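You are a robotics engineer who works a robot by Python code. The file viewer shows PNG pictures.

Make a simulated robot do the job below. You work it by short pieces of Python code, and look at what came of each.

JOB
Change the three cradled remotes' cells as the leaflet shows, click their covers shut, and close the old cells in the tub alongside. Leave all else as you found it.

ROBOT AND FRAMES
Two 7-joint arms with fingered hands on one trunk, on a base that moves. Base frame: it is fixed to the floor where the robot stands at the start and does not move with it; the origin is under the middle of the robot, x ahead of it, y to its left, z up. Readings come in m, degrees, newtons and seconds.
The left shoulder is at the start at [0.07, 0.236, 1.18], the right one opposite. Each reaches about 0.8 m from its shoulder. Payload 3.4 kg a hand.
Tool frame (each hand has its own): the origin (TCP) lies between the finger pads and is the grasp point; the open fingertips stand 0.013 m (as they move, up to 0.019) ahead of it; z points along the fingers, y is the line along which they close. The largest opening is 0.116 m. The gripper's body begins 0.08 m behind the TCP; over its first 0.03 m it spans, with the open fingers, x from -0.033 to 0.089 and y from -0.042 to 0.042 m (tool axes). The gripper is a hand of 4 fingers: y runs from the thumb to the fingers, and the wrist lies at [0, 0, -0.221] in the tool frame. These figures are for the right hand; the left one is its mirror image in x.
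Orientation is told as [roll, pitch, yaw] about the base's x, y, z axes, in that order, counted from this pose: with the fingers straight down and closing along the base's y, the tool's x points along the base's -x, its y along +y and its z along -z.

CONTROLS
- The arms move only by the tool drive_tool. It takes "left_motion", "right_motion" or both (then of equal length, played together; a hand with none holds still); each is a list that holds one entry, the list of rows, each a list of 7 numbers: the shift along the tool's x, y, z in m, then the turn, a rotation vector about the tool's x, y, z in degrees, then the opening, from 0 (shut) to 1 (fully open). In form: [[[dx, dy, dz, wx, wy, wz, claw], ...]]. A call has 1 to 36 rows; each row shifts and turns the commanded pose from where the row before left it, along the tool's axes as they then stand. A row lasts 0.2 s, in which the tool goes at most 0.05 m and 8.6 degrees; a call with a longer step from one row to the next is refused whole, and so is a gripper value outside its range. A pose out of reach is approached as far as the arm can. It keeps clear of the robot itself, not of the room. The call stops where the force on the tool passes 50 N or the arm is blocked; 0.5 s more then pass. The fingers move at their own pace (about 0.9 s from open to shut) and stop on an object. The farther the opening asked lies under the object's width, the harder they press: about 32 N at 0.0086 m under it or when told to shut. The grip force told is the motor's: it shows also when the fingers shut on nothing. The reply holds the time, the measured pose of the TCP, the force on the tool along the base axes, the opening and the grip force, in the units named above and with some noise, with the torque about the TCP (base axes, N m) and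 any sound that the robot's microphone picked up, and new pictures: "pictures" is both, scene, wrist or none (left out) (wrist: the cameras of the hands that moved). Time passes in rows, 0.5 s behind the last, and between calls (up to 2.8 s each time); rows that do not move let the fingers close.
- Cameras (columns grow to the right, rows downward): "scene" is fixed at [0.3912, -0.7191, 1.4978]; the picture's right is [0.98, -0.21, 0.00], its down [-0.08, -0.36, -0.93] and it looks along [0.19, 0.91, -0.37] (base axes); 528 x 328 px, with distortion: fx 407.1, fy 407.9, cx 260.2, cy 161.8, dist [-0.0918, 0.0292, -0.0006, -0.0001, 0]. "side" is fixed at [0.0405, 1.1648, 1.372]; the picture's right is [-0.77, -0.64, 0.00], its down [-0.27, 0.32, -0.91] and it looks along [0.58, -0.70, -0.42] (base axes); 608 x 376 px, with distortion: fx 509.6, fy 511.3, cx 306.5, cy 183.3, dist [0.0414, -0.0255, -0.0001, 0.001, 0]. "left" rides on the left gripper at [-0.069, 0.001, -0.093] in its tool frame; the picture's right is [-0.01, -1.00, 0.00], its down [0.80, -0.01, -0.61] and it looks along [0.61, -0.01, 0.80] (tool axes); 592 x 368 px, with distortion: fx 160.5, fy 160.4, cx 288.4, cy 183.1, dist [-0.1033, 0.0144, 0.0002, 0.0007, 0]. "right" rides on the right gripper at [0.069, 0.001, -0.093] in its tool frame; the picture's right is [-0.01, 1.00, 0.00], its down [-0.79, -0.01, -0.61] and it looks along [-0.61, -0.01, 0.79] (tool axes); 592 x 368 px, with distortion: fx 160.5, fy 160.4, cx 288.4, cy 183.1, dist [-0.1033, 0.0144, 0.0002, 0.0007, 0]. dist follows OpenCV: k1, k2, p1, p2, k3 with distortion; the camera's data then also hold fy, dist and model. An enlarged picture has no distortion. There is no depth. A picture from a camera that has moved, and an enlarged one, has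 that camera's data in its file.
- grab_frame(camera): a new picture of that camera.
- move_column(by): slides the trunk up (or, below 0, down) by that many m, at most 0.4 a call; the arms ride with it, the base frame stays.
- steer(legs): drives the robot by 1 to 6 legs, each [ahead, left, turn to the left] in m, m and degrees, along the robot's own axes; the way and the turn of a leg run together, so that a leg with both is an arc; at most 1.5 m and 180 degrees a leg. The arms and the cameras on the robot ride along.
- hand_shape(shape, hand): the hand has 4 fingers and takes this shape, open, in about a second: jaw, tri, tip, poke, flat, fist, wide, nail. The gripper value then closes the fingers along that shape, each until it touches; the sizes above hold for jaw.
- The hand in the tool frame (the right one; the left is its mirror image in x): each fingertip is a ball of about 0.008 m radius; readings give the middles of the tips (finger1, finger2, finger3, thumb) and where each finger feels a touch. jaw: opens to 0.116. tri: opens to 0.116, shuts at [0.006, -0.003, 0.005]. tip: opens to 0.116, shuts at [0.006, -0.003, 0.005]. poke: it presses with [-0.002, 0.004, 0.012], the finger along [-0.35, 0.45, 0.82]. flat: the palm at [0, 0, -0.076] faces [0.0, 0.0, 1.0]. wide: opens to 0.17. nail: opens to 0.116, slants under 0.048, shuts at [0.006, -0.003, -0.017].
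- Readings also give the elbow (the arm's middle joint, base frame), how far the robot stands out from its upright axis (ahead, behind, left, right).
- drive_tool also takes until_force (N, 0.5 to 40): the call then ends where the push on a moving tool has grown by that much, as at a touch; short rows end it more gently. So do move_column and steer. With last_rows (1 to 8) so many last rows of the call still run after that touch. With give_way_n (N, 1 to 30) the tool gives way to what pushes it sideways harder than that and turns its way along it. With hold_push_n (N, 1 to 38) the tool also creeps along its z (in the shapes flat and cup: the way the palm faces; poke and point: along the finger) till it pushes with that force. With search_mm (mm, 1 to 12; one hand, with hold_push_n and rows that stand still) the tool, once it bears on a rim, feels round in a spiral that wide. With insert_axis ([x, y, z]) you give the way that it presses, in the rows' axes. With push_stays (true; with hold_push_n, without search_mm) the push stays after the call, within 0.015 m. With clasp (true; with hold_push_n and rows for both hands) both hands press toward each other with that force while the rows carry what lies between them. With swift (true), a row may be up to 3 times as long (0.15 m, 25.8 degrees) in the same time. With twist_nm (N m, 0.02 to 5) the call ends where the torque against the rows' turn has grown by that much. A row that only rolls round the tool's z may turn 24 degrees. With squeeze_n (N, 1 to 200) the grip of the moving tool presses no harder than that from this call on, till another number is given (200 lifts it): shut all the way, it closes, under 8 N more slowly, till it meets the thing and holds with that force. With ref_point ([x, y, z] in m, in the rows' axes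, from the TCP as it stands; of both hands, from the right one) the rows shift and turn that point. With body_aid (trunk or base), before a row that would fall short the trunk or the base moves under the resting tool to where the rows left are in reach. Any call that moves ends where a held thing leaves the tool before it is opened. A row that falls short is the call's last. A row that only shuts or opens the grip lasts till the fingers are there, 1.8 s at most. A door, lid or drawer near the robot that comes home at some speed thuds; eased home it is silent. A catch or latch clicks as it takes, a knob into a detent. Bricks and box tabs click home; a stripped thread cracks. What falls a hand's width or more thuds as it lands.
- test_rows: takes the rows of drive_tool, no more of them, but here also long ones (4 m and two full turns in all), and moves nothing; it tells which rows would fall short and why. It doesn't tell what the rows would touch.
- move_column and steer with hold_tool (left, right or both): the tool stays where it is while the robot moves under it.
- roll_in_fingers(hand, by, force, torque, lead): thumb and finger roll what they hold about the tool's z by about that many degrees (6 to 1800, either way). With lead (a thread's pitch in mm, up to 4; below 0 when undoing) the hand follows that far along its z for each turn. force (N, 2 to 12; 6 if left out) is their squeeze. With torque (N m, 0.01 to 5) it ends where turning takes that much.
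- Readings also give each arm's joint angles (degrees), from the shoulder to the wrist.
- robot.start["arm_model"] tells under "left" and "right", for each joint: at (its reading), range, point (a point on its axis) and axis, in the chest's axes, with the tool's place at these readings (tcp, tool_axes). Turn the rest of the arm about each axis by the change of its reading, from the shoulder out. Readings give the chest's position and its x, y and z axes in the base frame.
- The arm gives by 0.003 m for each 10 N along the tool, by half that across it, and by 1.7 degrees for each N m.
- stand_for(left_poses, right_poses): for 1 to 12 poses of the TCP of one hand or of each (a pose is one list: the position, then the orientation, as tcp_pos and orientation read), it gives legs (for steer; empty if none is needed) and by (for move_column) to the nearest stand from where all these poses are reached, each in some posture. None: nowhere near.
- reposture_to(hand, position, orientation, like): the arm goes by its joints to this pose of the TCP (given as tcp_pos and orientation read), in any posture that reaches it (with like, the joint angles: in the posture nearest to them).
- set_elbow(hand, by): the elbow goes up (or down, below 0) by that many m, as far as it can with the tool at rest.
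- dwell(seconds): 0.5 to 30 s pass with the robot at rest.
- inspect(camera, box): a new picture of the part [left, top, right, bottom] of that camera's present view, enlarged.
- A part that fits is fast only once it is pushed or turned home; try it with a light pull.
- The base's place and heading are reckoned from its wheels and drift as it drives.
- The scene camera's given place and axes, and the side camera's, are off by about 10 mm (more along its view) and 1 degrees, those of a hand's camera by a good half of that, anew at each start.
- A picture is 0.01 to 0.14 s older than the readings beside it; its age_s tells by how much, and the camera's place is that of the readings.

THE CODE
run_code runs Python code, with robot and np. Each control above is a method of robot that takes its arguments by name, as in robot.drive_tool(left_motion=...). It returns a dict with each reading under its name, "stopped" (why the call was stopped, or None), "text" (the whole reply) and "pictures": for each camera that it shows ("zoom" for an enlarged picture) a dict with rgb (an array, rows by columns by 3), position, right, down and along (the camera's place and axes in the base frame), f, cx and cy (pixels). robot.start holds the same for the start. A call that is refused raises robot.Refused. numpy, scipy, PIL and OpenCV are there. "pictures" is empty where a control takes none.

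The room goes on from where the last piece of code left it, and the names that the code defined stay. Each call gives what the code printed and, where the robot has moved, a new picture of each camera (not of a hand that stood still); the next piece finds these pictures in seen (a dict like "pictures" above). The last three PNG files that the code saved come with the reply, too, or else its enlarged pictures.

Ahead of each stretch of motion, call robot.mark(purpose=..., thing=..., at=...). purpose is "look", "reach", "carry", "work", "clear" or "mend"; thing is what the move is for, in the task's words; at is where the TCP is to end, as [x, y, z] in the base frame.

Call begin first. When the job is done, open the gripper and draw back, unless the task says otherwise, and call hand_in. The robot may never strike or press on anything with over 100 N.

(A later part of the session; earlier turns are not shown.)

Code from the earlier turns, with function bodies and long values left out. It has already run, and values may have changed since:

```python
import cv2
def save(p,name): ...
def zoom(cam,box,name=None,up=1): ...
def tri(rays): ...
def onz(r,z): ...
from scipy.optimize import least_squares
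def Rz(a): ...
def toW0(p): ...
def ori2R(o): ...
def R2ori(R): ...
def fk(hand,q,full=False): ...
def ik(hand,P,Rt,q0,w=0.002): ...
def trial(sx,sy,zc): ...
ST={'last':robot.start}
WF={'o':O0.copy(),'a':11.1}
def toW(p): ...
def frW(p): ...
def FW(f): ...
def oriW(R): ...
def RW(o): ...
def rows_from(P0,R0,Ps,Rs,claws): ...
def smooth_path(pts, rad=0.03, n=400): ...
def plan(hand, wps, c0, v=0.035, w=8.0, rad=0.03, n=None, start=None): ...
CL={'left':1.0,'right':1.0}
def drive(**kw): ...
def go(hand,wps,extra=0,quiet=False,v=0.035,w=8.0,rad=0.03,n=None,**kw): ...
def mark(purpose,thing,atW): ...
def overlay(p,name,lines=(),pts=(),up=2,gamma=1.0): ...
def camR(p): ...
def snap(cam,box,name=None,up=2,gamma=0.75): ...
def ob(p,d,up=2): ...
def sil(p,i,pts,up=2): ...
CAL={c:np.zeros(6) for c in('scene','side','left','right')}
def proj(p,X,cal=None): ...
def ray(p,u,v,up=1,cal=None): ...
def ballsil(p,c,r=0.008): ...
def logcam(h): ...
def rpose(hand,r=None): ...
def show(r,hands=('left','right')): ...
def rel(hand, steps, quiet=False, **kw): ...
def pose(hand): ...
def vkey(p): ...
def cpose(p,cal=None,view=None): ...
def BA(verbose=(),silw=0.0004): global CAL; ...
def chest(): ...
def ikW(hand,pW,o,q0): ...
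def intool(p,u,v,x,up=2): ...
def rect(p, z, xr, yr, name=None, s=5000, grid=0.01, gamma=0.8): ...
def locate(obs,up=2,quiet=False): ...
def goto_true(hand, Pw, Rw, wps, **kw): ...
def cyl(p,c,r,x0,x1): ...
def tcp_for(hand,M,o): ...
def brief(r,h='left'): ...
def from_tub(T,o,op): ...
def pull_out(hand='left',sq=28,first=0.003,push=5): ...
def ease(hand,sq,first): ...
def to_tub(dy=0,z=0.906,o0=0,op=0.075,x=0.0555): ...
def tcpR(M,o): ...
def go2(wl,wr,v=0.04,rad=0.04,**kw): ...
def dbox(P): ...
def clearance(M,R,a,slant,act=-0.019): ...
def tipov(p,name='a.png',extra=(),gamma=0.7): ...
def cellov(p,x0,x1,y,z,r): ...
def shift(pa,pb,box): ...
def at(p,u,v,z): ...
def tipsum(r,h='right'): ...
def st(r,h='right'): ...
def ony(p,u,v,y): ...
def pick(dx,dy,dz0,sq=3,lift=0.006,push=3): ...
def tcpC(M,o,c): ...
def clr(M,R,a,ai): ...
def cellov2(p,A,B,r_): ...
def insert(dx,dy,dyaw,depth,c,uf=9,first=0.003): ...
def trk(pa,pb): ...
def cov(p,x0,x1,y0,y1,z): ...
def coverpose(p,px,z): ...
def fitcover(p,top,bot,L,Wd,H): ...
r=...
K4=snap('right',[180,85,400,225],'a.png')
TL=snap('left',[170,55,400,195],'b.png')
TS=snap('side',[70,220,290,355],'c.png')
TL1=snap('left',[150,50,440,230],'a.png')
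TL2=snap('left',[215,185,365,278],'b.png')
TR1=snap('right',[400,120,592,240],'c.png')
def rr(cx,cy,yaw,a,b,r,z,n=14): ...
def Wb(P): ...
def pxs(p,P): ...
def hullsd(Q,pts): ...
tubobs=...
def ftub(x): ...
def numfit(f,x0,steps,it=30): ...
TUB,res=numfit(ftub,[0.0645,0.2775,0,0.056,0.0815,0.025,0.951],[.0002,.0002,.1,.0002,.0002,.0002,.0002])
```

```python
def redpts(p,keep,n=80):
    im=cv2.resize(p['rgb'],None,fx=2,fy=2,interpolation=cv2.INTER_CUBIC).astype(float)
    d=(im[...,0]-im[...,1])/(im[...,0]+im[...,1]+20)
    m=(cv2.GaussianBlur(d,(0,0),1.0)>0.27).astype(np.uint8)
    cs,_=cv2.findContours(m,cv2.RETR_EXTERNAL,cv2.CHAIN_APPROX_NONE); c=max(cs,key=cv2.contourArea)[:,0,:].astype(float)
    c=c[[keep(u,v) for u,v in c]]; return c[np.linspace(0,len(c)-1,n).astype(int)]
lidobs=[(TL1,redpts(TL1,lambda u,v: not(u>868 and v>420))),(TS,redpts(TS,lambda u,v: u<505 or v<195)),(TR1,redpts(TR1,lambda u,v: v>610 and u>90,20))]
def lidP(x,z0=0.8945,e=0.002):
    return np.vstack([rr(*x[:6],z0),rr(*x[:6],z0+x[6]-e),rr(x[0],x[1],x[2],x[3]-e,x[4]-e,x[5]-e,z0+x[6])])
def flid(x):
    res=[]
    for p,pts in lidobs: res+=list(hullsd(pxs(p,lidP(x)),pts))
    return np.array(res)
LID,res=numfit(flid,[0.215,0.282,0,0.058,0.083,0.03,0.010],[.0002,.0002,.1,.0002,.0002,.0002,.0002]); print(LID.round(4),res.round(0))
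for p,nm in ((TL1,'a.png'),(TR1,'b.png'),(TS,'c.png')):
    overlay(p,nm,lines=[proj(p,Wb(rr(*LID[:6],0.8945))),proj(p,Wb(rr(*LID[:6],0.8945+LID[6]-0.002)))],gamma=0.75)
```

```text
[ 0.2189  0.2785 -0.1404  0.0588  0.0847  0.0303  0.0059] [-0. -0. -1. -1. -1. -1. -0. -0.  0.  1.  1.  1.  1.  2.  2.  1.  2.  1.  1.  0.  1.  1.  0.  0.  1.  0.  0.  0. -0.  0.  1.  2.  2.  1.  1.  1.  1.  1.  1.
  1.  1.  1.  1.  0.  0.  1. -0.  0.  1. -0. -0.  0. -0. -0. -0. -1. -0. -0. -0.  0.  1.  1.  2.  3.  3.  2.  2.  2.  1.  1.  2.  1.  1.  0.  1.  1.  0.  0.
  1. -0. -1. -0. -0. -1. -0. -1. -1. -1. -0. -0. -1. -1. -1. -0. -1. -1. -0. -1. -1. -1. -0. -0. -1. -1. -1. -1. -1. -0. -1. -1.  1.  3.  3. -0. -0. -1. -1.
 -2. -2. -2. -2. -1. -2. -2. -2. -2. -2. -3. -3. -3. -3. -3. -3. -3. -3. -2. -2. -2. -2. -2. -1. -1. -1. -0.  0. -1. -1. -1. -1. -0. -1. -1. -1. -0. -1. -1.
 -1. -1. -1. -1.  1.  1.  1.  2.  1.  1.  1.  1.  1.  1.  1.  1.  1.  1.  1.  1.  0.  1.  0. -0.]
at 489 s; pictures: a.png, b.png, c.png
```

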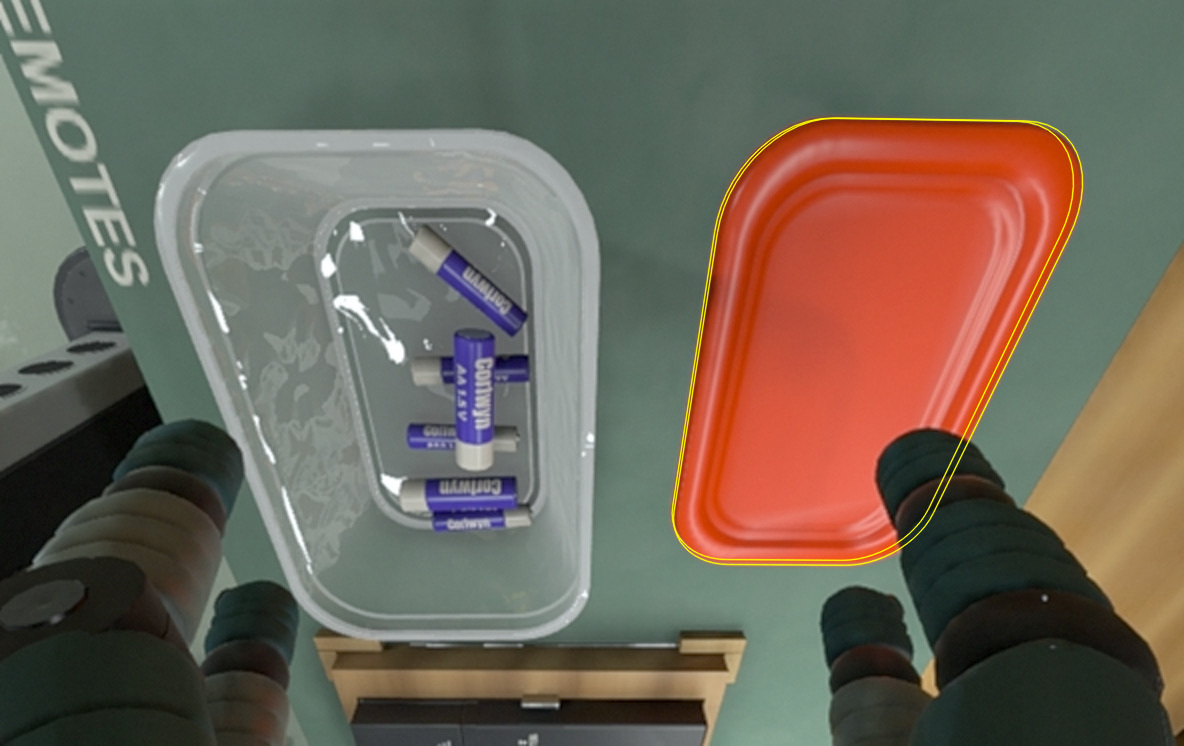

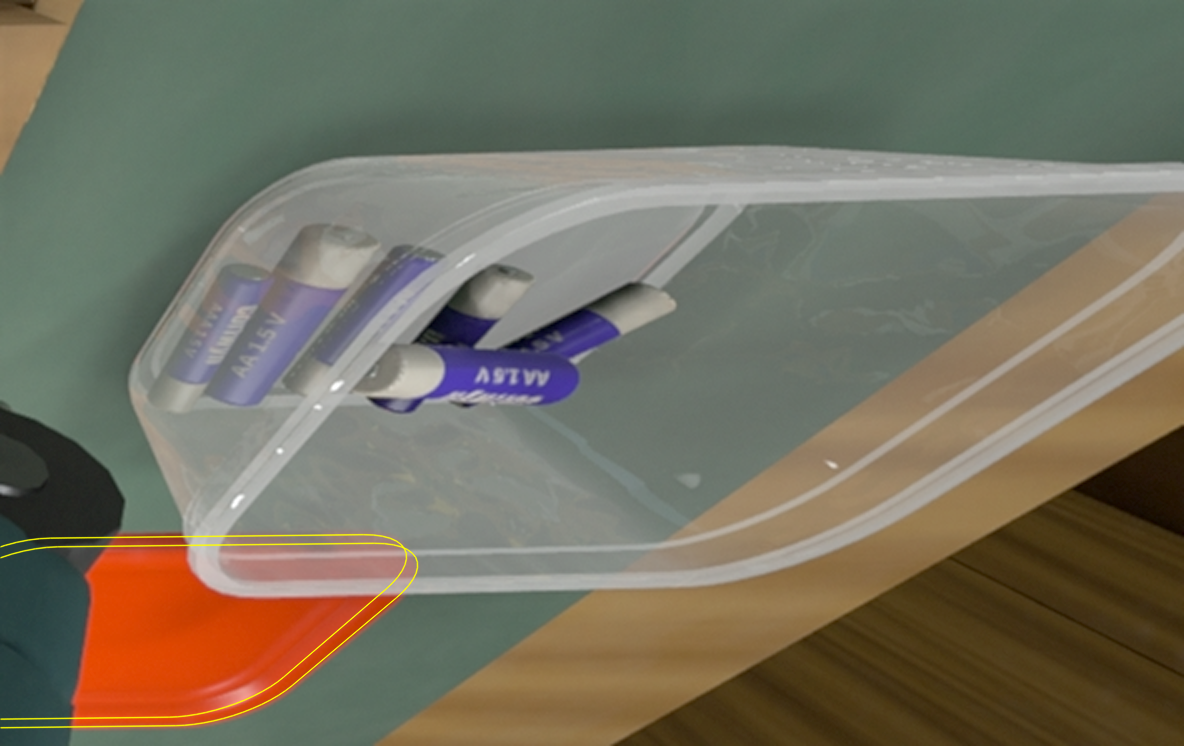

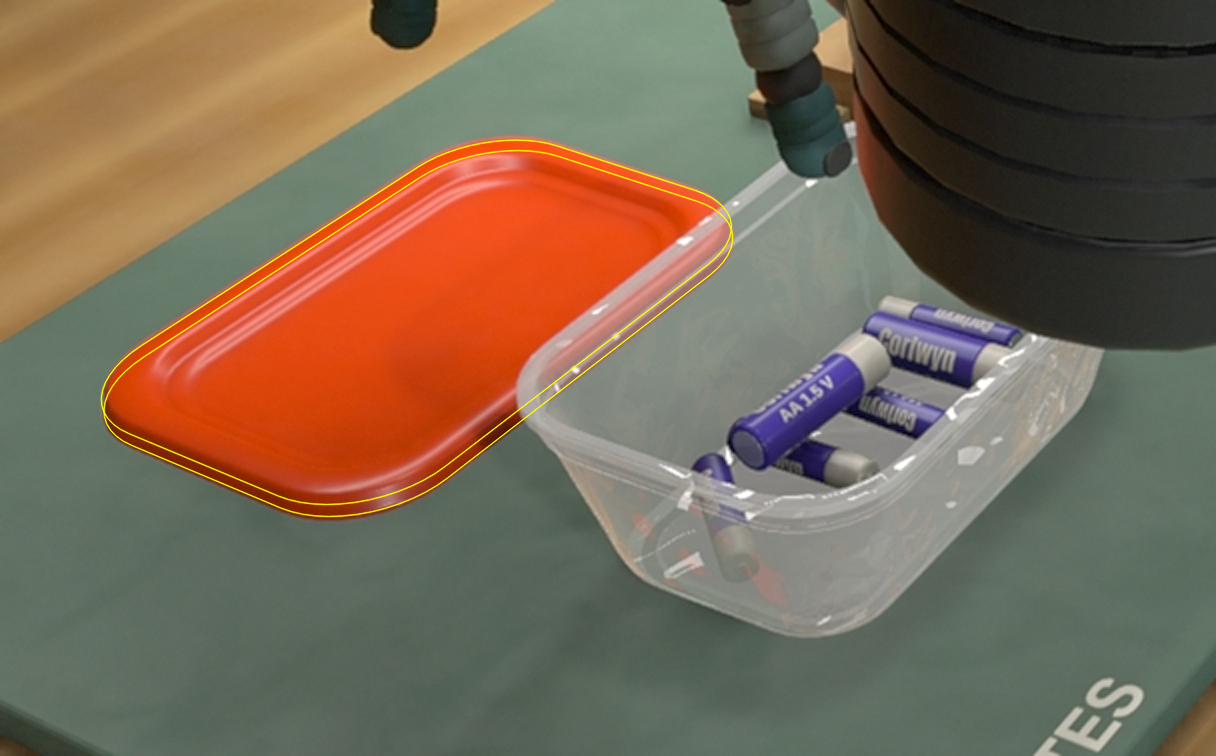

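```python
Z1=snap('side',[85,280,160,320],'a.png')
Z2=snap('side',[160,275,235,322],'b.png')
Z3=snap('scene',[195,130,285,186],'c.png')
overlay(Z1,'a.png',lines=[proj(Z1,Wb(rr(*LID[:6],z))) for z in (0.8945,0.9045)],gamma=0.7)
```

```text
at 489 s; pictures: b.png, c.png, a.png
```

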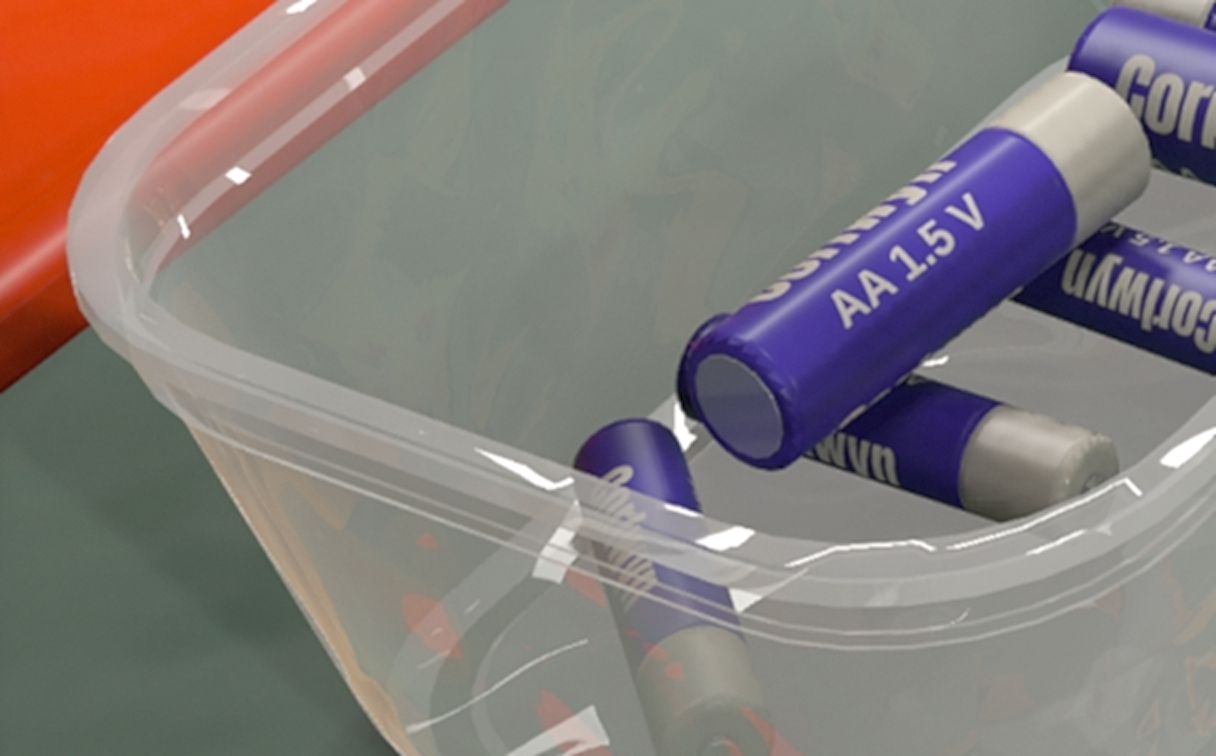

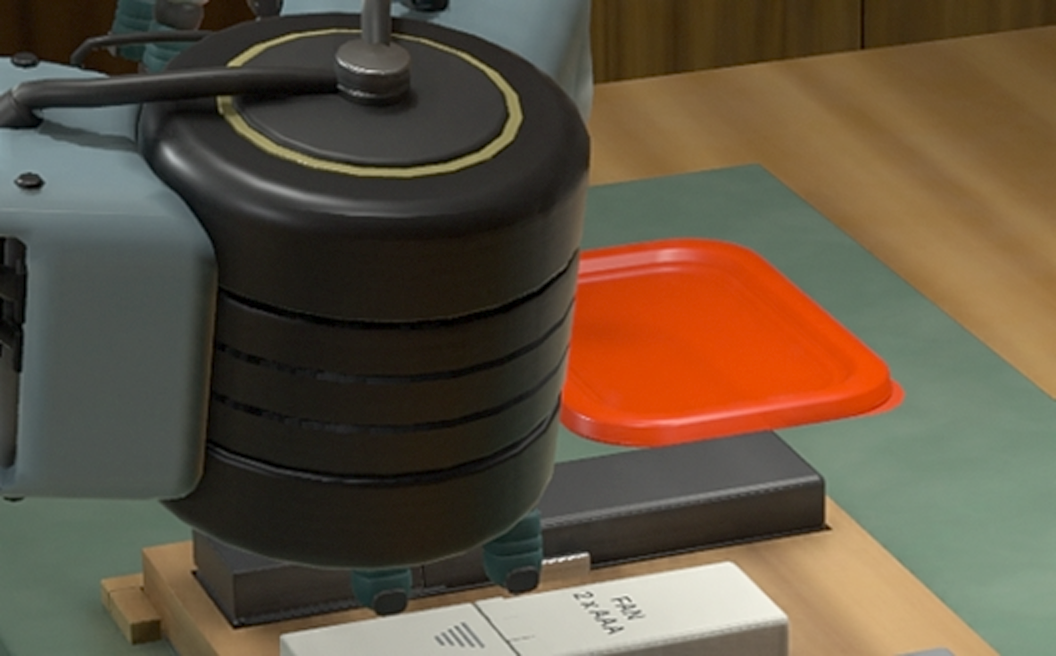

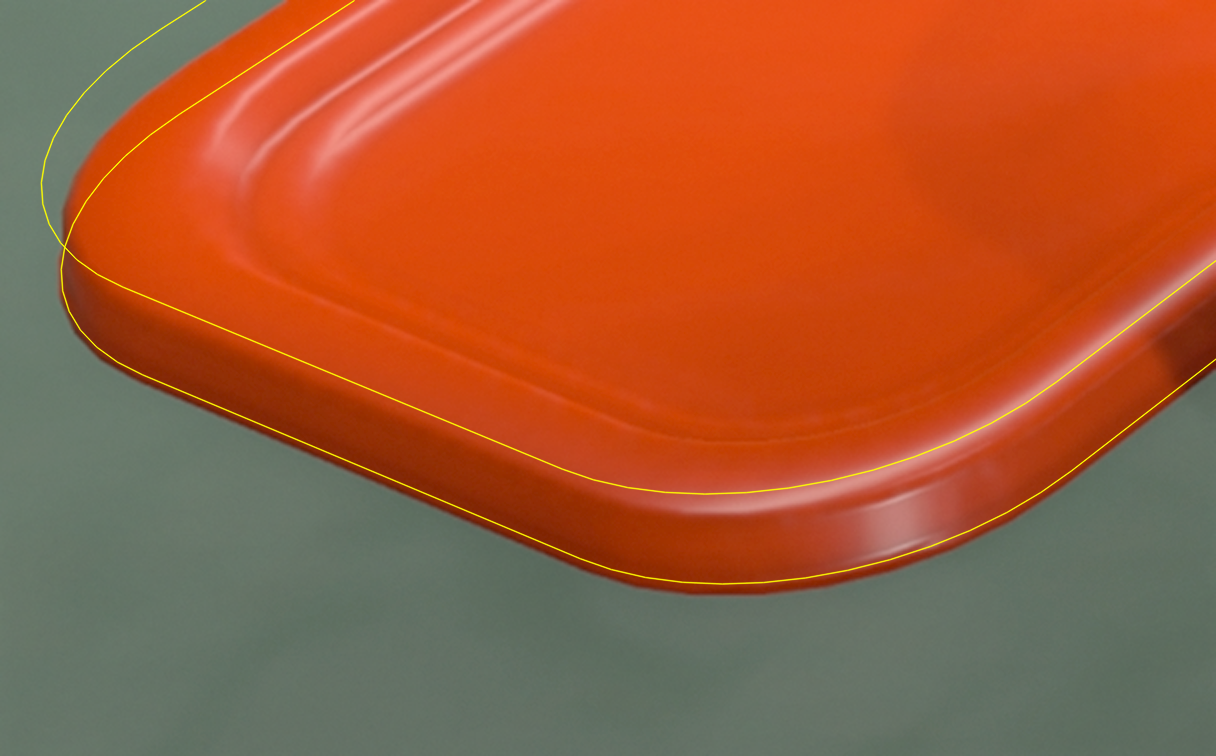

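```python
wps=[((0.165,0.283,0.992),90,0.9),((0.215,0.2785,0.978),89.9,0.82),((0.219,0.2785,0.955),89.9,0.8),((0.219,0.2785,0.93),89.9,0.8)]
rows,Q=plan('left',wps+[((0.219,0.2785,0.905),89.9,0.8),((0.219,0.2785,0.985),89.9,0.8),((0.0634,0.2767,0.985),91,0.8),((0.0634,0.2767,0.955),91,0.8)],1.0)
print(len(rows)); r=robot.test_rows(left_motion=[rows]); print(r['text'][:600])
print(ST['last']['left_joints'] if 'left_joints' in ST['last'] else [k for k in ST['last'] if 'left' in k])
```

```text
14
every row is in reach
left fingertips at the last pose, as now bent (base frame): [[0.457, 0.759, 0.951], [0.464, 0.722, 0.951], [0.594, 0.749, 0.952], [0.586, 0.786, 0.951]]
['left_tcp_pos', 'left_orientation', 'left_force', 'left_torque', 'left_grip_width', 'left_grasp_force', 'left_shape', 'left_fingertips', 'left_joint angles', 'left_elbow', 'trunk travel left (down, up)', "left joints allow a turn about the tool's z of", 'left_mean force', 'left_touch', 'stopped in row 11 (left hand)', 'stopped in row 6 (left hand)', 'stopped in row 5 (left hand)', 'stopped in row 9 (left hand)', 'stopped in row 8 (left hand)', 'stopped in row 16 (left hand)', 'stopped in row 12 (left hand)', 'stopped in row 7 (left hand)', 'stopped in row 10 (left hand)', 'stopped in row 2 (left hand)']
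at 489 s; pictures: scene, side
```

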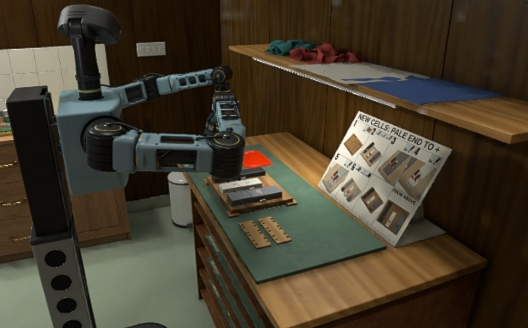

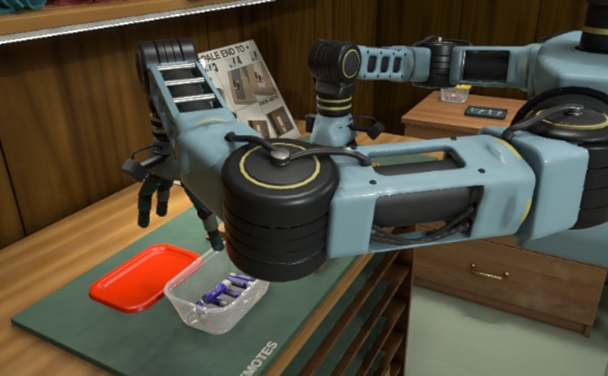

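```python
mark('reach','tub lid',(0.219,0.2785,0.93))
r=robot.hand_shape(shape='wide',hand='left'); ST['last'].update(r); CL['left']=1.0; tipsum(r,'left'); print(r['left_grip_width'])
r=goto_true('left',np.array([0.1089,0.2912,1.0241]),Rz(WF['a']).T@pose('left')[1],wps,quiet=True,extra=1,v=0.03); st(r,'left'); print(r['left_grip_width'],np.array(r['left_fingertips']).round(4))
LD1=snap('left',[130,40,470,250],'a.png')
LS1=snap('side',[60,200,290,345],'b.png')
```

```text
act +-91.2 z -11.6 | idle +-94.1 z -12.9 | touch [None, None, None, None]
0.1677
t 492.6 [0.2207 0.2769 0.929 ] [-0.  -0.2 90. ] F [ 0.6 -0.3  0.7] g 0.0  []
    act +-75.8 z -1.2 | idle +-75.8 z -0.7 | touch [None, None, None, None]
0.1359 [[-0.0194  0.0759 -0.0004]
 [ 0.0189  0.0756 -0.001 ]
 [ 0.0188 -0.0761 -0.0014]
 [-0.0193 -0.0758 -0.001 ]]
at 493 s; pictures: scene, left, side, a.png, b.png
```

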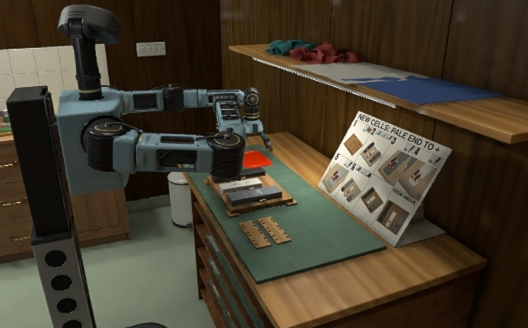

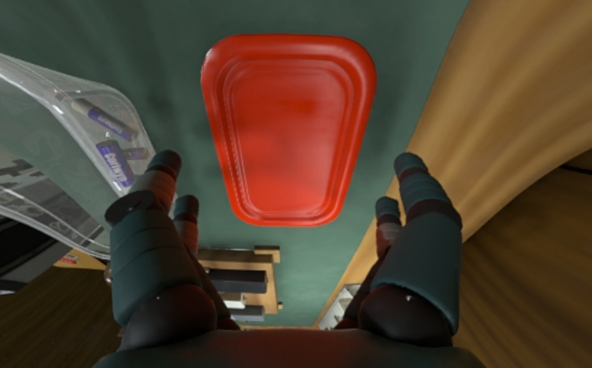

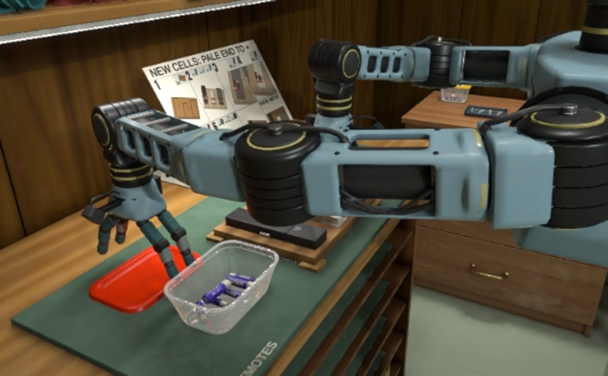

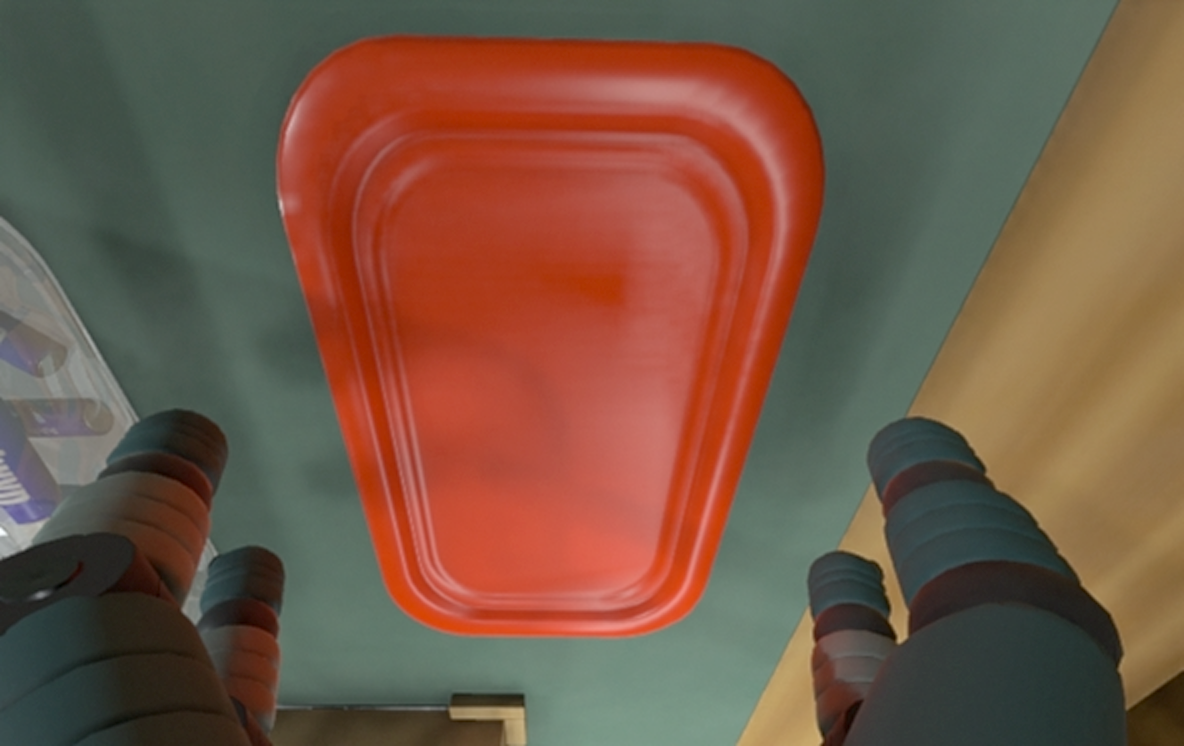

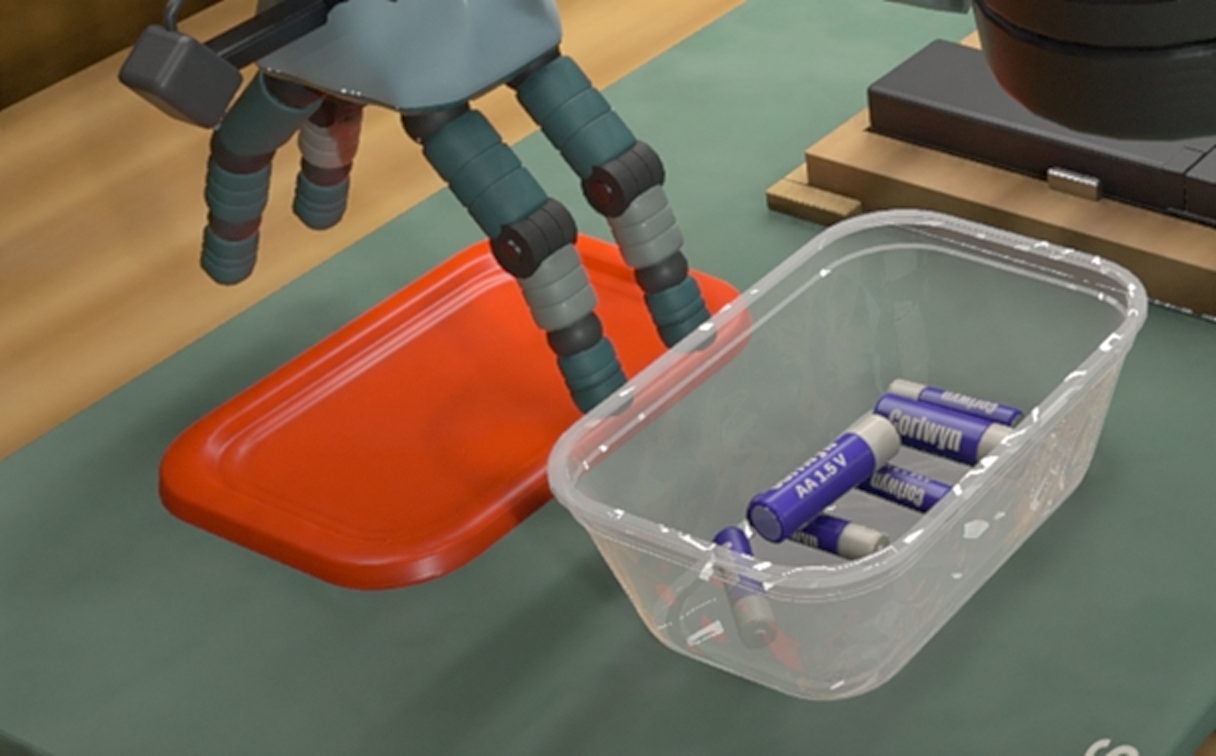

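```python
ptsLD=redpts(LD1,lambda u,v:True,100)
def fl2(x): return hullsd(pxs(LD1,lidP([x[0],x[1],x[2],x[3],x[4],x[5],0.0085],z0=x[6])),ptsLD)
def fl3(x): return np.r_[fl2(x),(x[3]-0.0588)/0.0002,(x[4]-0.0847)/0.0002]
x,res=numfit(fl3,[0.219,0.2785,0,0.0588,0.0847,0.03,0.8935],[.0002,.0002,.1,.0002,.0002,.0002,.0002]); print(x.round(4),np.abs(res).max().round(1),res.std().round(2))
print('tcp',toW(LD1['P']),oriW(LD1['R']))
overlay(LD1,'a.png',lines=[proj(LD1,Wb(rr(*x[:6],z))) for z in (x[6],x[6]+0.0065)],gamma=0.75)
overlay(LS1,'b.png',lines=[proj(LS1,Wb(rr(*TUB)))],gamma=0.75)
LIDh=x
```

```text
[ 0.2221  0.277  -0.4522  0.0585  0.0849  0.03    0.8889] 3.6 0.64
tcp [0.2225 0.2772 0.928 ] [ 0.0157 -0.1094 89.9122]
at 493 s; pictures: a.png, b.png
```

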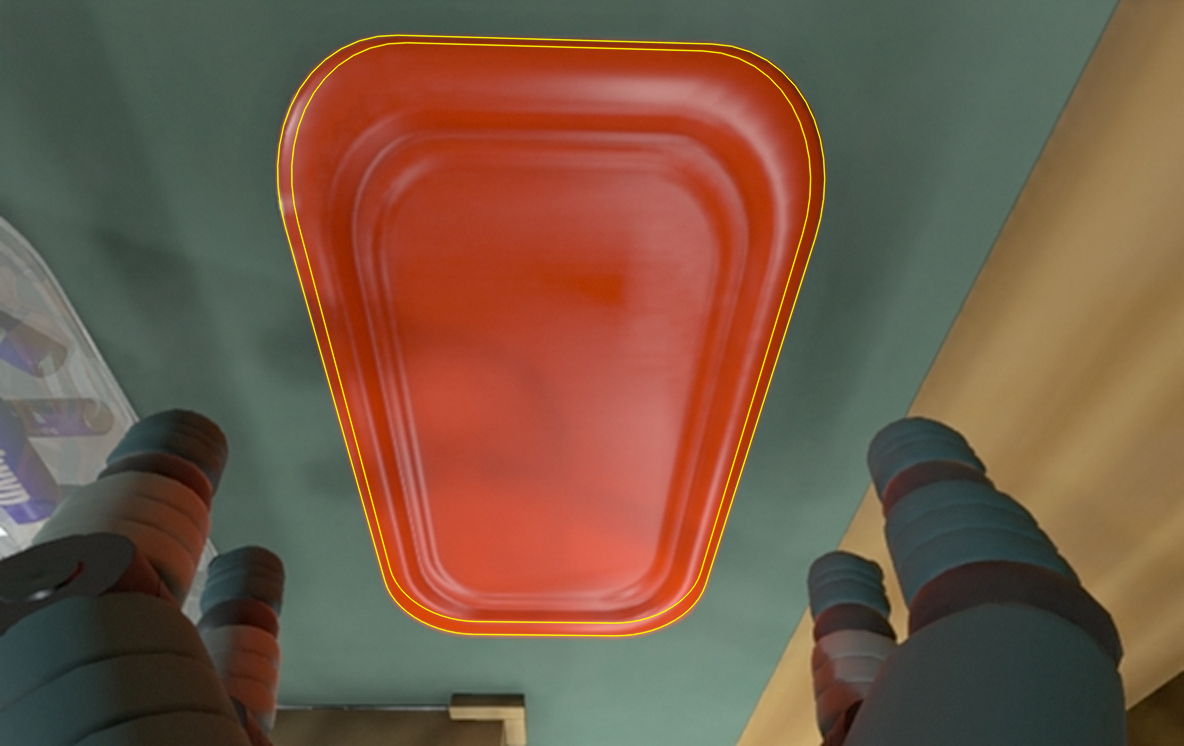

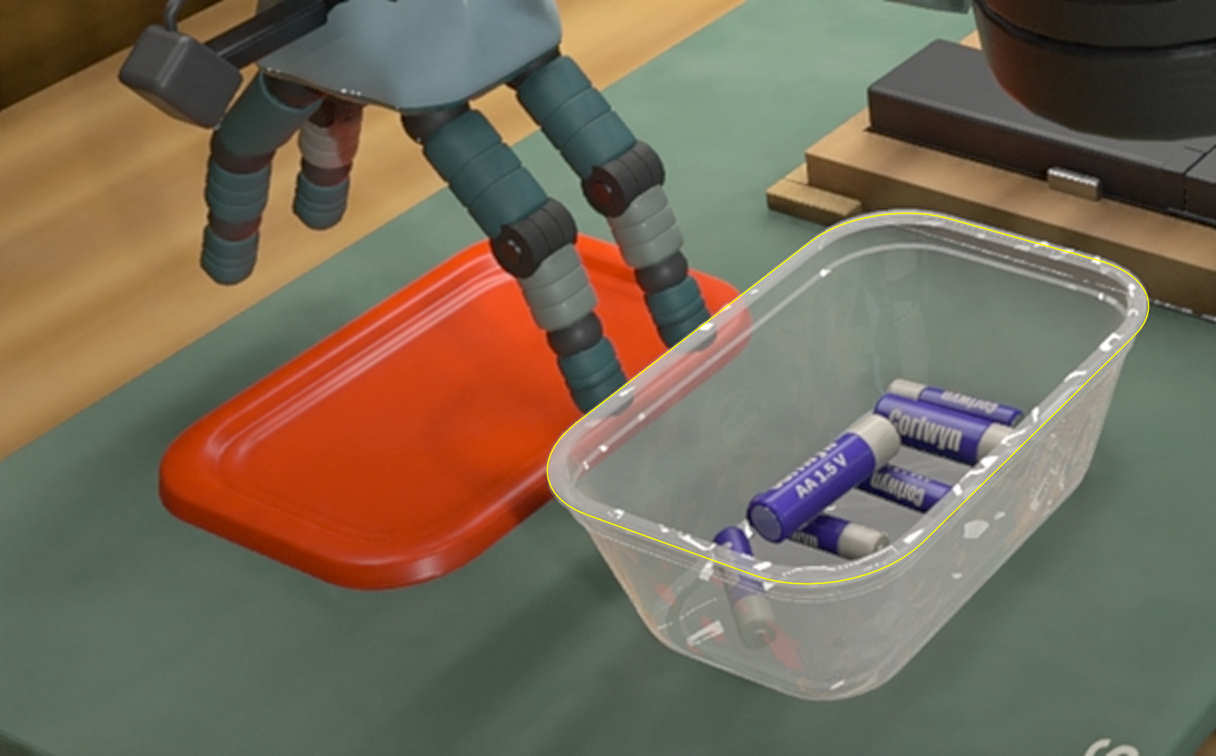

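```python
mark('reach','tub lid',(0.220,0.277,0.902))
r=rel('left',[(-0.0003,0,-0.006,0.77),(0,0,-0.006,0.75),(0,0,-0.005,0.75)]+[(0,0,-0.0025,0.75)]*7,quiet=True,until_force=3); st(r,'left'); print(r['left_grip_width'])
LD2=snap('left',[130,40,470,250],'a.png')
LS2=snap('side',[80,225,220,312],'b.png')
```

```text
t 495.4 [0.2188 0.2769 0.9027] [-0.  -0.1 90. ] F [-0.3 -0.3  6.9] g 8.0 stopped in row 10 (left hand): the force on the tool changed []
    act +-65.5 z 4.1 | idle +-64.9 z 4.2 | touch [[62.2, 8.2], [60.0, 5.3], [-60.7, 6.4], [-60.7, 5.1]]
0.1105
at 495 s; pictures: scene, left, side, a.png, b.png
```

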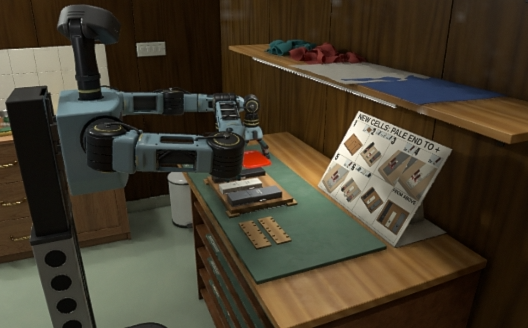

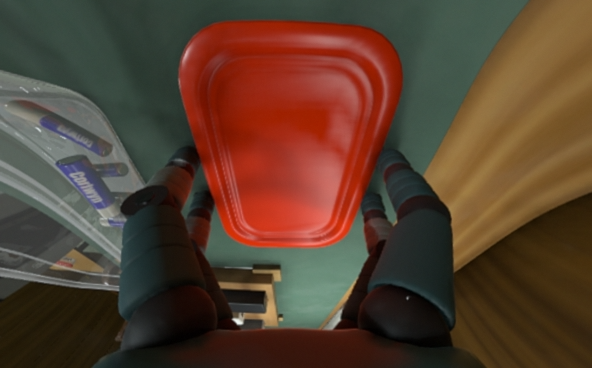

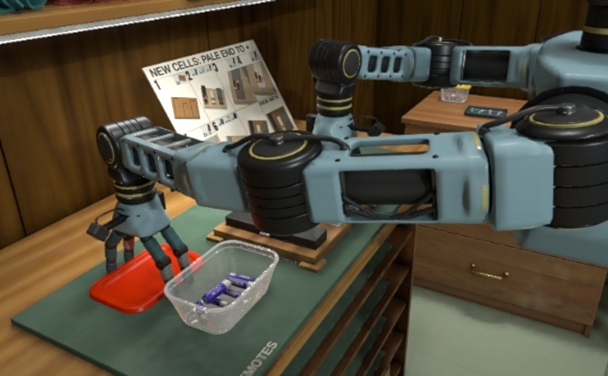

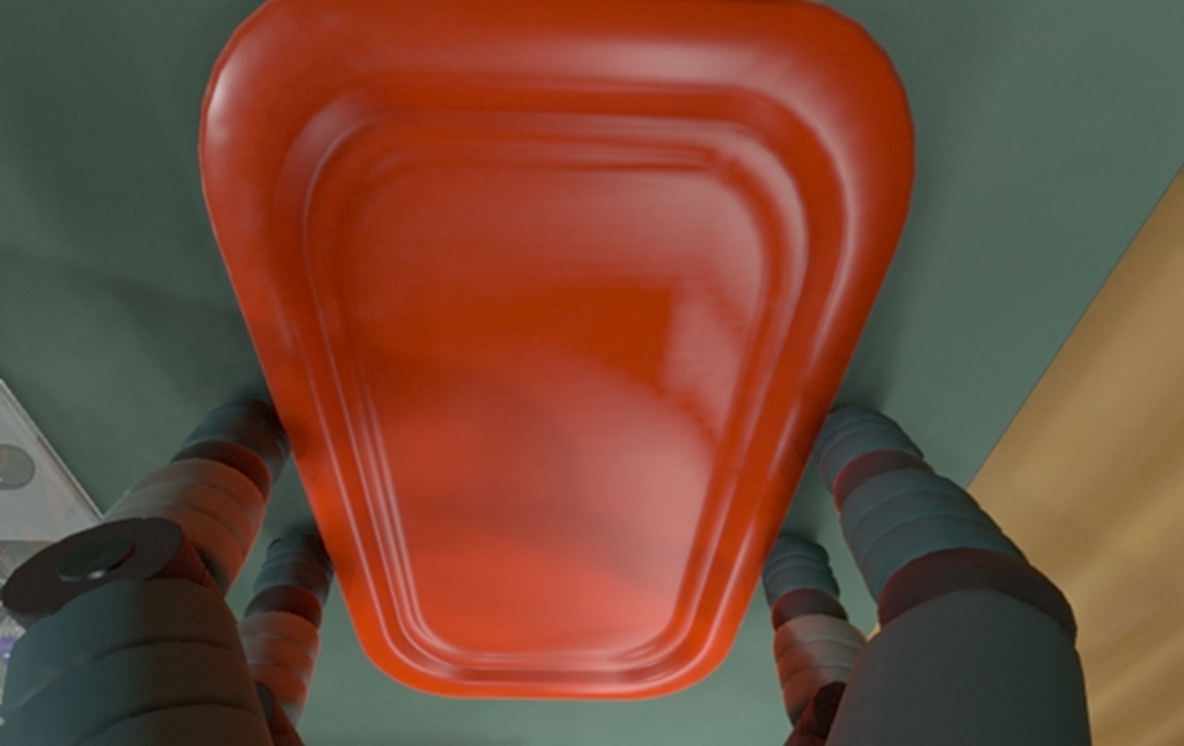

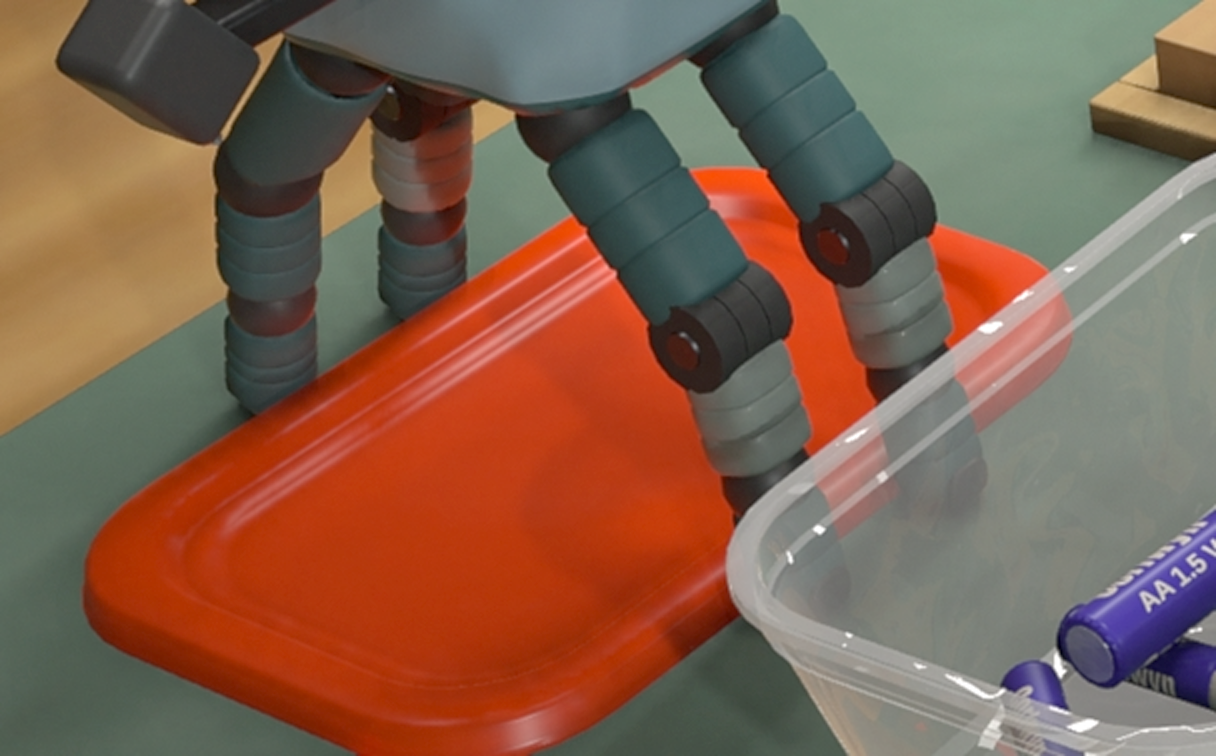

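```python
print(r['text'][:2500])
ptsLD2=redpts(LD2,lambda u,v: v>6 and not(395<v<470) and not (520<v<580),100)
def fl4(x): return hullsd(pxs(LD2,lidP([x[0],x[1],x[2],0.0585,0.0849,0.03,0.0085],z0=x[3])),ptsLD2)
x,res=numfit(fl4,[0.219,0.2785,0,0.8935],[.0002,.0002,.1,.0002]); print(x.round(4),np.abs(res).max().round(1),res.std().round(2)); print('tcp',toW(LD2['P']),oriW(LD2['R']))
```

```text
time: 495.4
left_tcp_pos: [0.6781, 0.784, 0.9022]
left_orientation: [0.0, -0.2, 100.9]
left_force: [-0.2, -0.3, 6.9]
left_torque: [-0.05, 0.08, 0.05]
left_grip_width: 0.1105
left_grasp_force: 8.0
left_shape: wide
left_fingertips: [[-0.0193, 0.0641, 0.004], [0.0193, 0.0657, 0.0043], [0.0191, -0.0653, 0.0039], [-0.0192, -0.0657, 0.0043]]
left_touch: [[-0.0188, 0.0622, 0.0082], [0.019, 0.06, 0.0053], [0.0187, -0.0607, 0.0064], [-0.0186, -0.0607, 0.0051]]
left_joint angles: [81.2, 21.2, -81.6, 38.2, -99.4, 86.7, 15.8]
left_elbow: [0.3723, 0.7812, 1.1483]
right_tcp_pos: [0.5394, 0.4721, 0.9857]
right_orientation: [0.3, -0.1, 11.3]
right_force: [-0.9, -0.1, -0.4]
right_torque: [-0.01, 0.05, -0.02]
right_grip_width: 0.105
right_grasp_force: 0.1
right_shape: jaw
right_fingertips: [[0.0187, 0.0601, 0.0049], [-0.0193, 0.0606, 0.0048], [-0.0186, -0.0597, 0.0053], [0.0191, -0.0596, 0.0056]]
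right_joint angles: [82.5, 22.0, -77.7, 99.7, 84.5, -100.2, -13.0]
right_elbow: [0.501, 0.1709, 1.1561]
left joints allow a turn about the tool's z of: [180.0, -150.0]
trunk travel left (down, up): [-0.69, 0.25]
robot x, y, heading: [0.1108, 0.4095, 11.8]
stands out: [0.71, 0.263, 0.371, 0.375]
chest position: [0.1107, 0.4113, 1.1836]
chest axes: [[0.9789, 0.2045, -0.0024], [-0.2045, 0.9789, -0.0001], [0.0024, 0.0006, 1.0]]
stopped in row 10 (left hand): the force on the tool changed by as much as was asked; the commanded pose now lies on the row's line, as far along as the tool got
[ 0.2203  0.2774 -0.7893  0.8914] 2.2 0.68
tcp [0.22   0.2768 0.9033] [-0.0368 -0.0663 89.9691]
at 495 s; pictures: none, as the robot has not moved
```

```python
r=drive(left_motion=[[[0,0,0,0,0,0,0.75]]*3+[[0,0,0,0,0,0,0.0]]*2],hold_push_n=12,squeeze_n=14); st(r,'left'); print(r['left_grip_width'],r['left_fingertips'],r['left_touch'])
LD2=snap('left',[130,20,470,240],'a.png')
LS2=snap('side',[80,225,220,312],'b.png')
```

```text
t 496.8 [0.2192 0.2767 0.9028] [-0.1 -0.1 90. ] F [ 0.2  1.4 12.4] g 14.0  []
    act +-64.4 z 4.8 | idle +-63.1 z 4.0 | touch [[57.5, 4.9], [59.4, 5.2], [-58.7, 5.3], [-59.1, 3.4]]
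0.1099 [[-0.0194, 0.062, 0.0038], [0.0193, 0.0651, 0.0041], [0.0192, -0.0637, 0.0054], [-0.0193, -0.0641, 0.0043]] [[-0.0191, 0.0575, 0.0049], [0.0188, 0.0594, 0.0052], [0.0192, -0.0587, 0.0053], [-0.0191, -0.0591, 0.0034]]
at 497 s; pictures: scene, side, a.png, b.png
```

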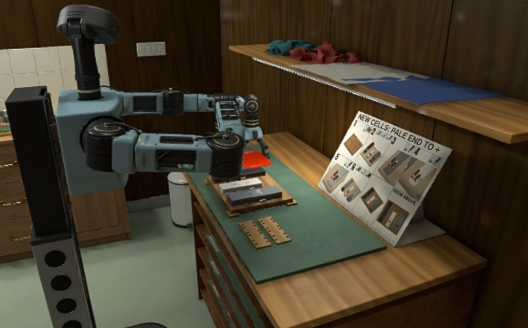

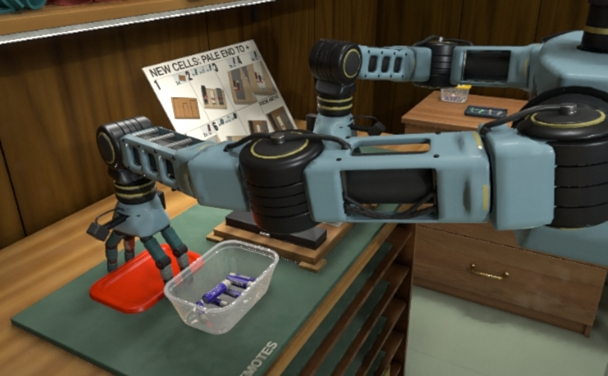

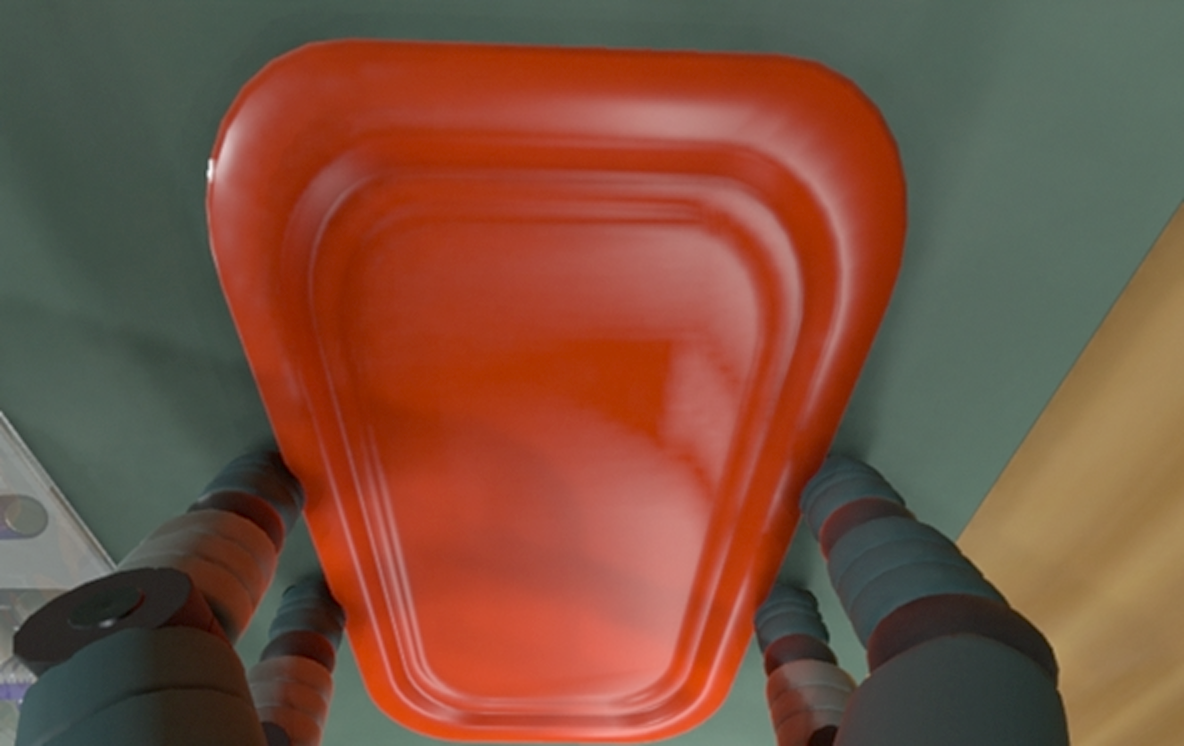

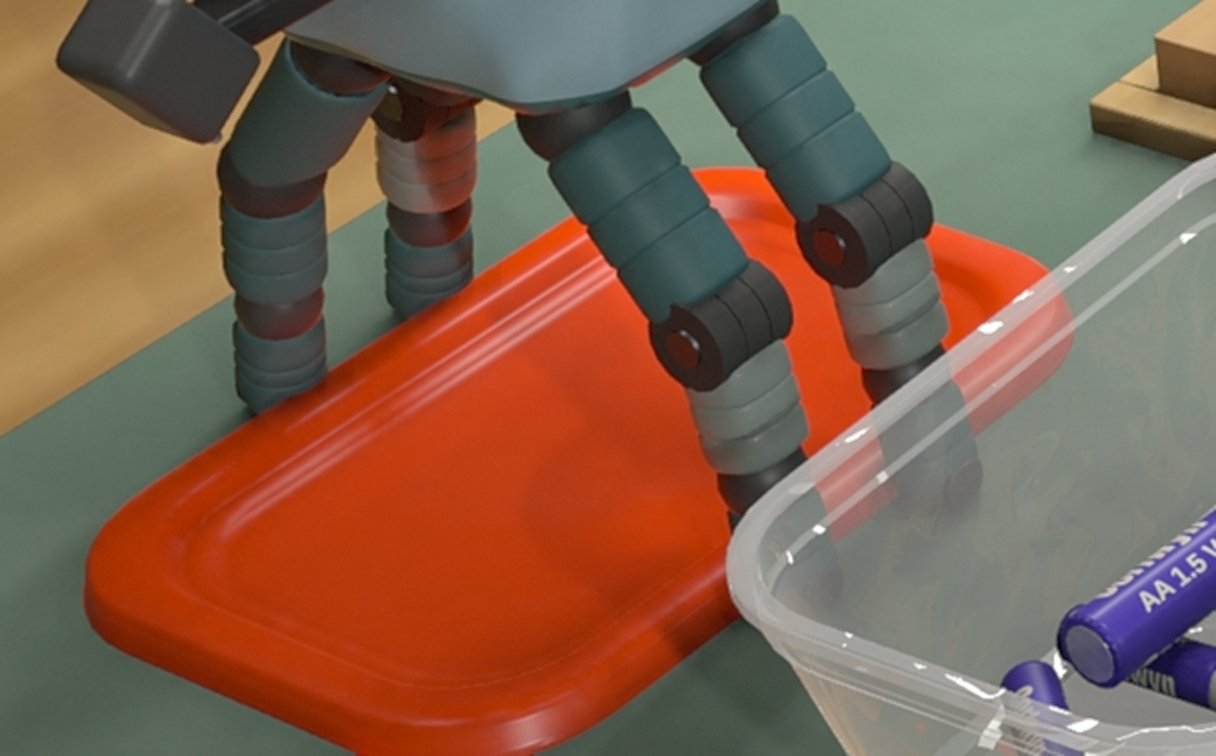

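```python
mark('carry','tub lid',(0.0634,0.2767,0.975))
r=rel('left',[(0,0,0.003),(0,0,0.004),(0,0,0.006),(0,0,0.008),(0,0,0.008)],quiet=True); st(r,'left'); print(r['left_grip_width'],r['left_fingertips'],r['left_touch'])
LD3=snap('left',[130,20,470,240],'a.png')
LS3=snap('side',[70,205,230,305],'b.png')
```

```text
t 498.2 [0.22   0.2776 0.9252] [-0.1 -0.1 90. ] F [ 0.7 -0.1 -0.3] g 13.9  []
    act +-62.9 z 5.7 | idle +-62.4 z 4.2 | touch [[57.8, 3.7], [58.1, 5.1], [-57.7, 5.3], [-58.3, 5.1]]
0.1094 [[-0.0194, 0.062, 0.0038], [0.0197, 0.0627, 0.006], [0.0187, -0.0631, 0.0053], [-0.0195, -0.0628, 0.0047]] [[-0.0189, 0.0578, 0.0037], [0.0192, 0.0581, 0.0051], [0.019, -0.0577, 0.0053], [-0.0183, -0.0583, 0.0051]]
at 498 s; pictures: scene, left, side, a.png, b.png
```

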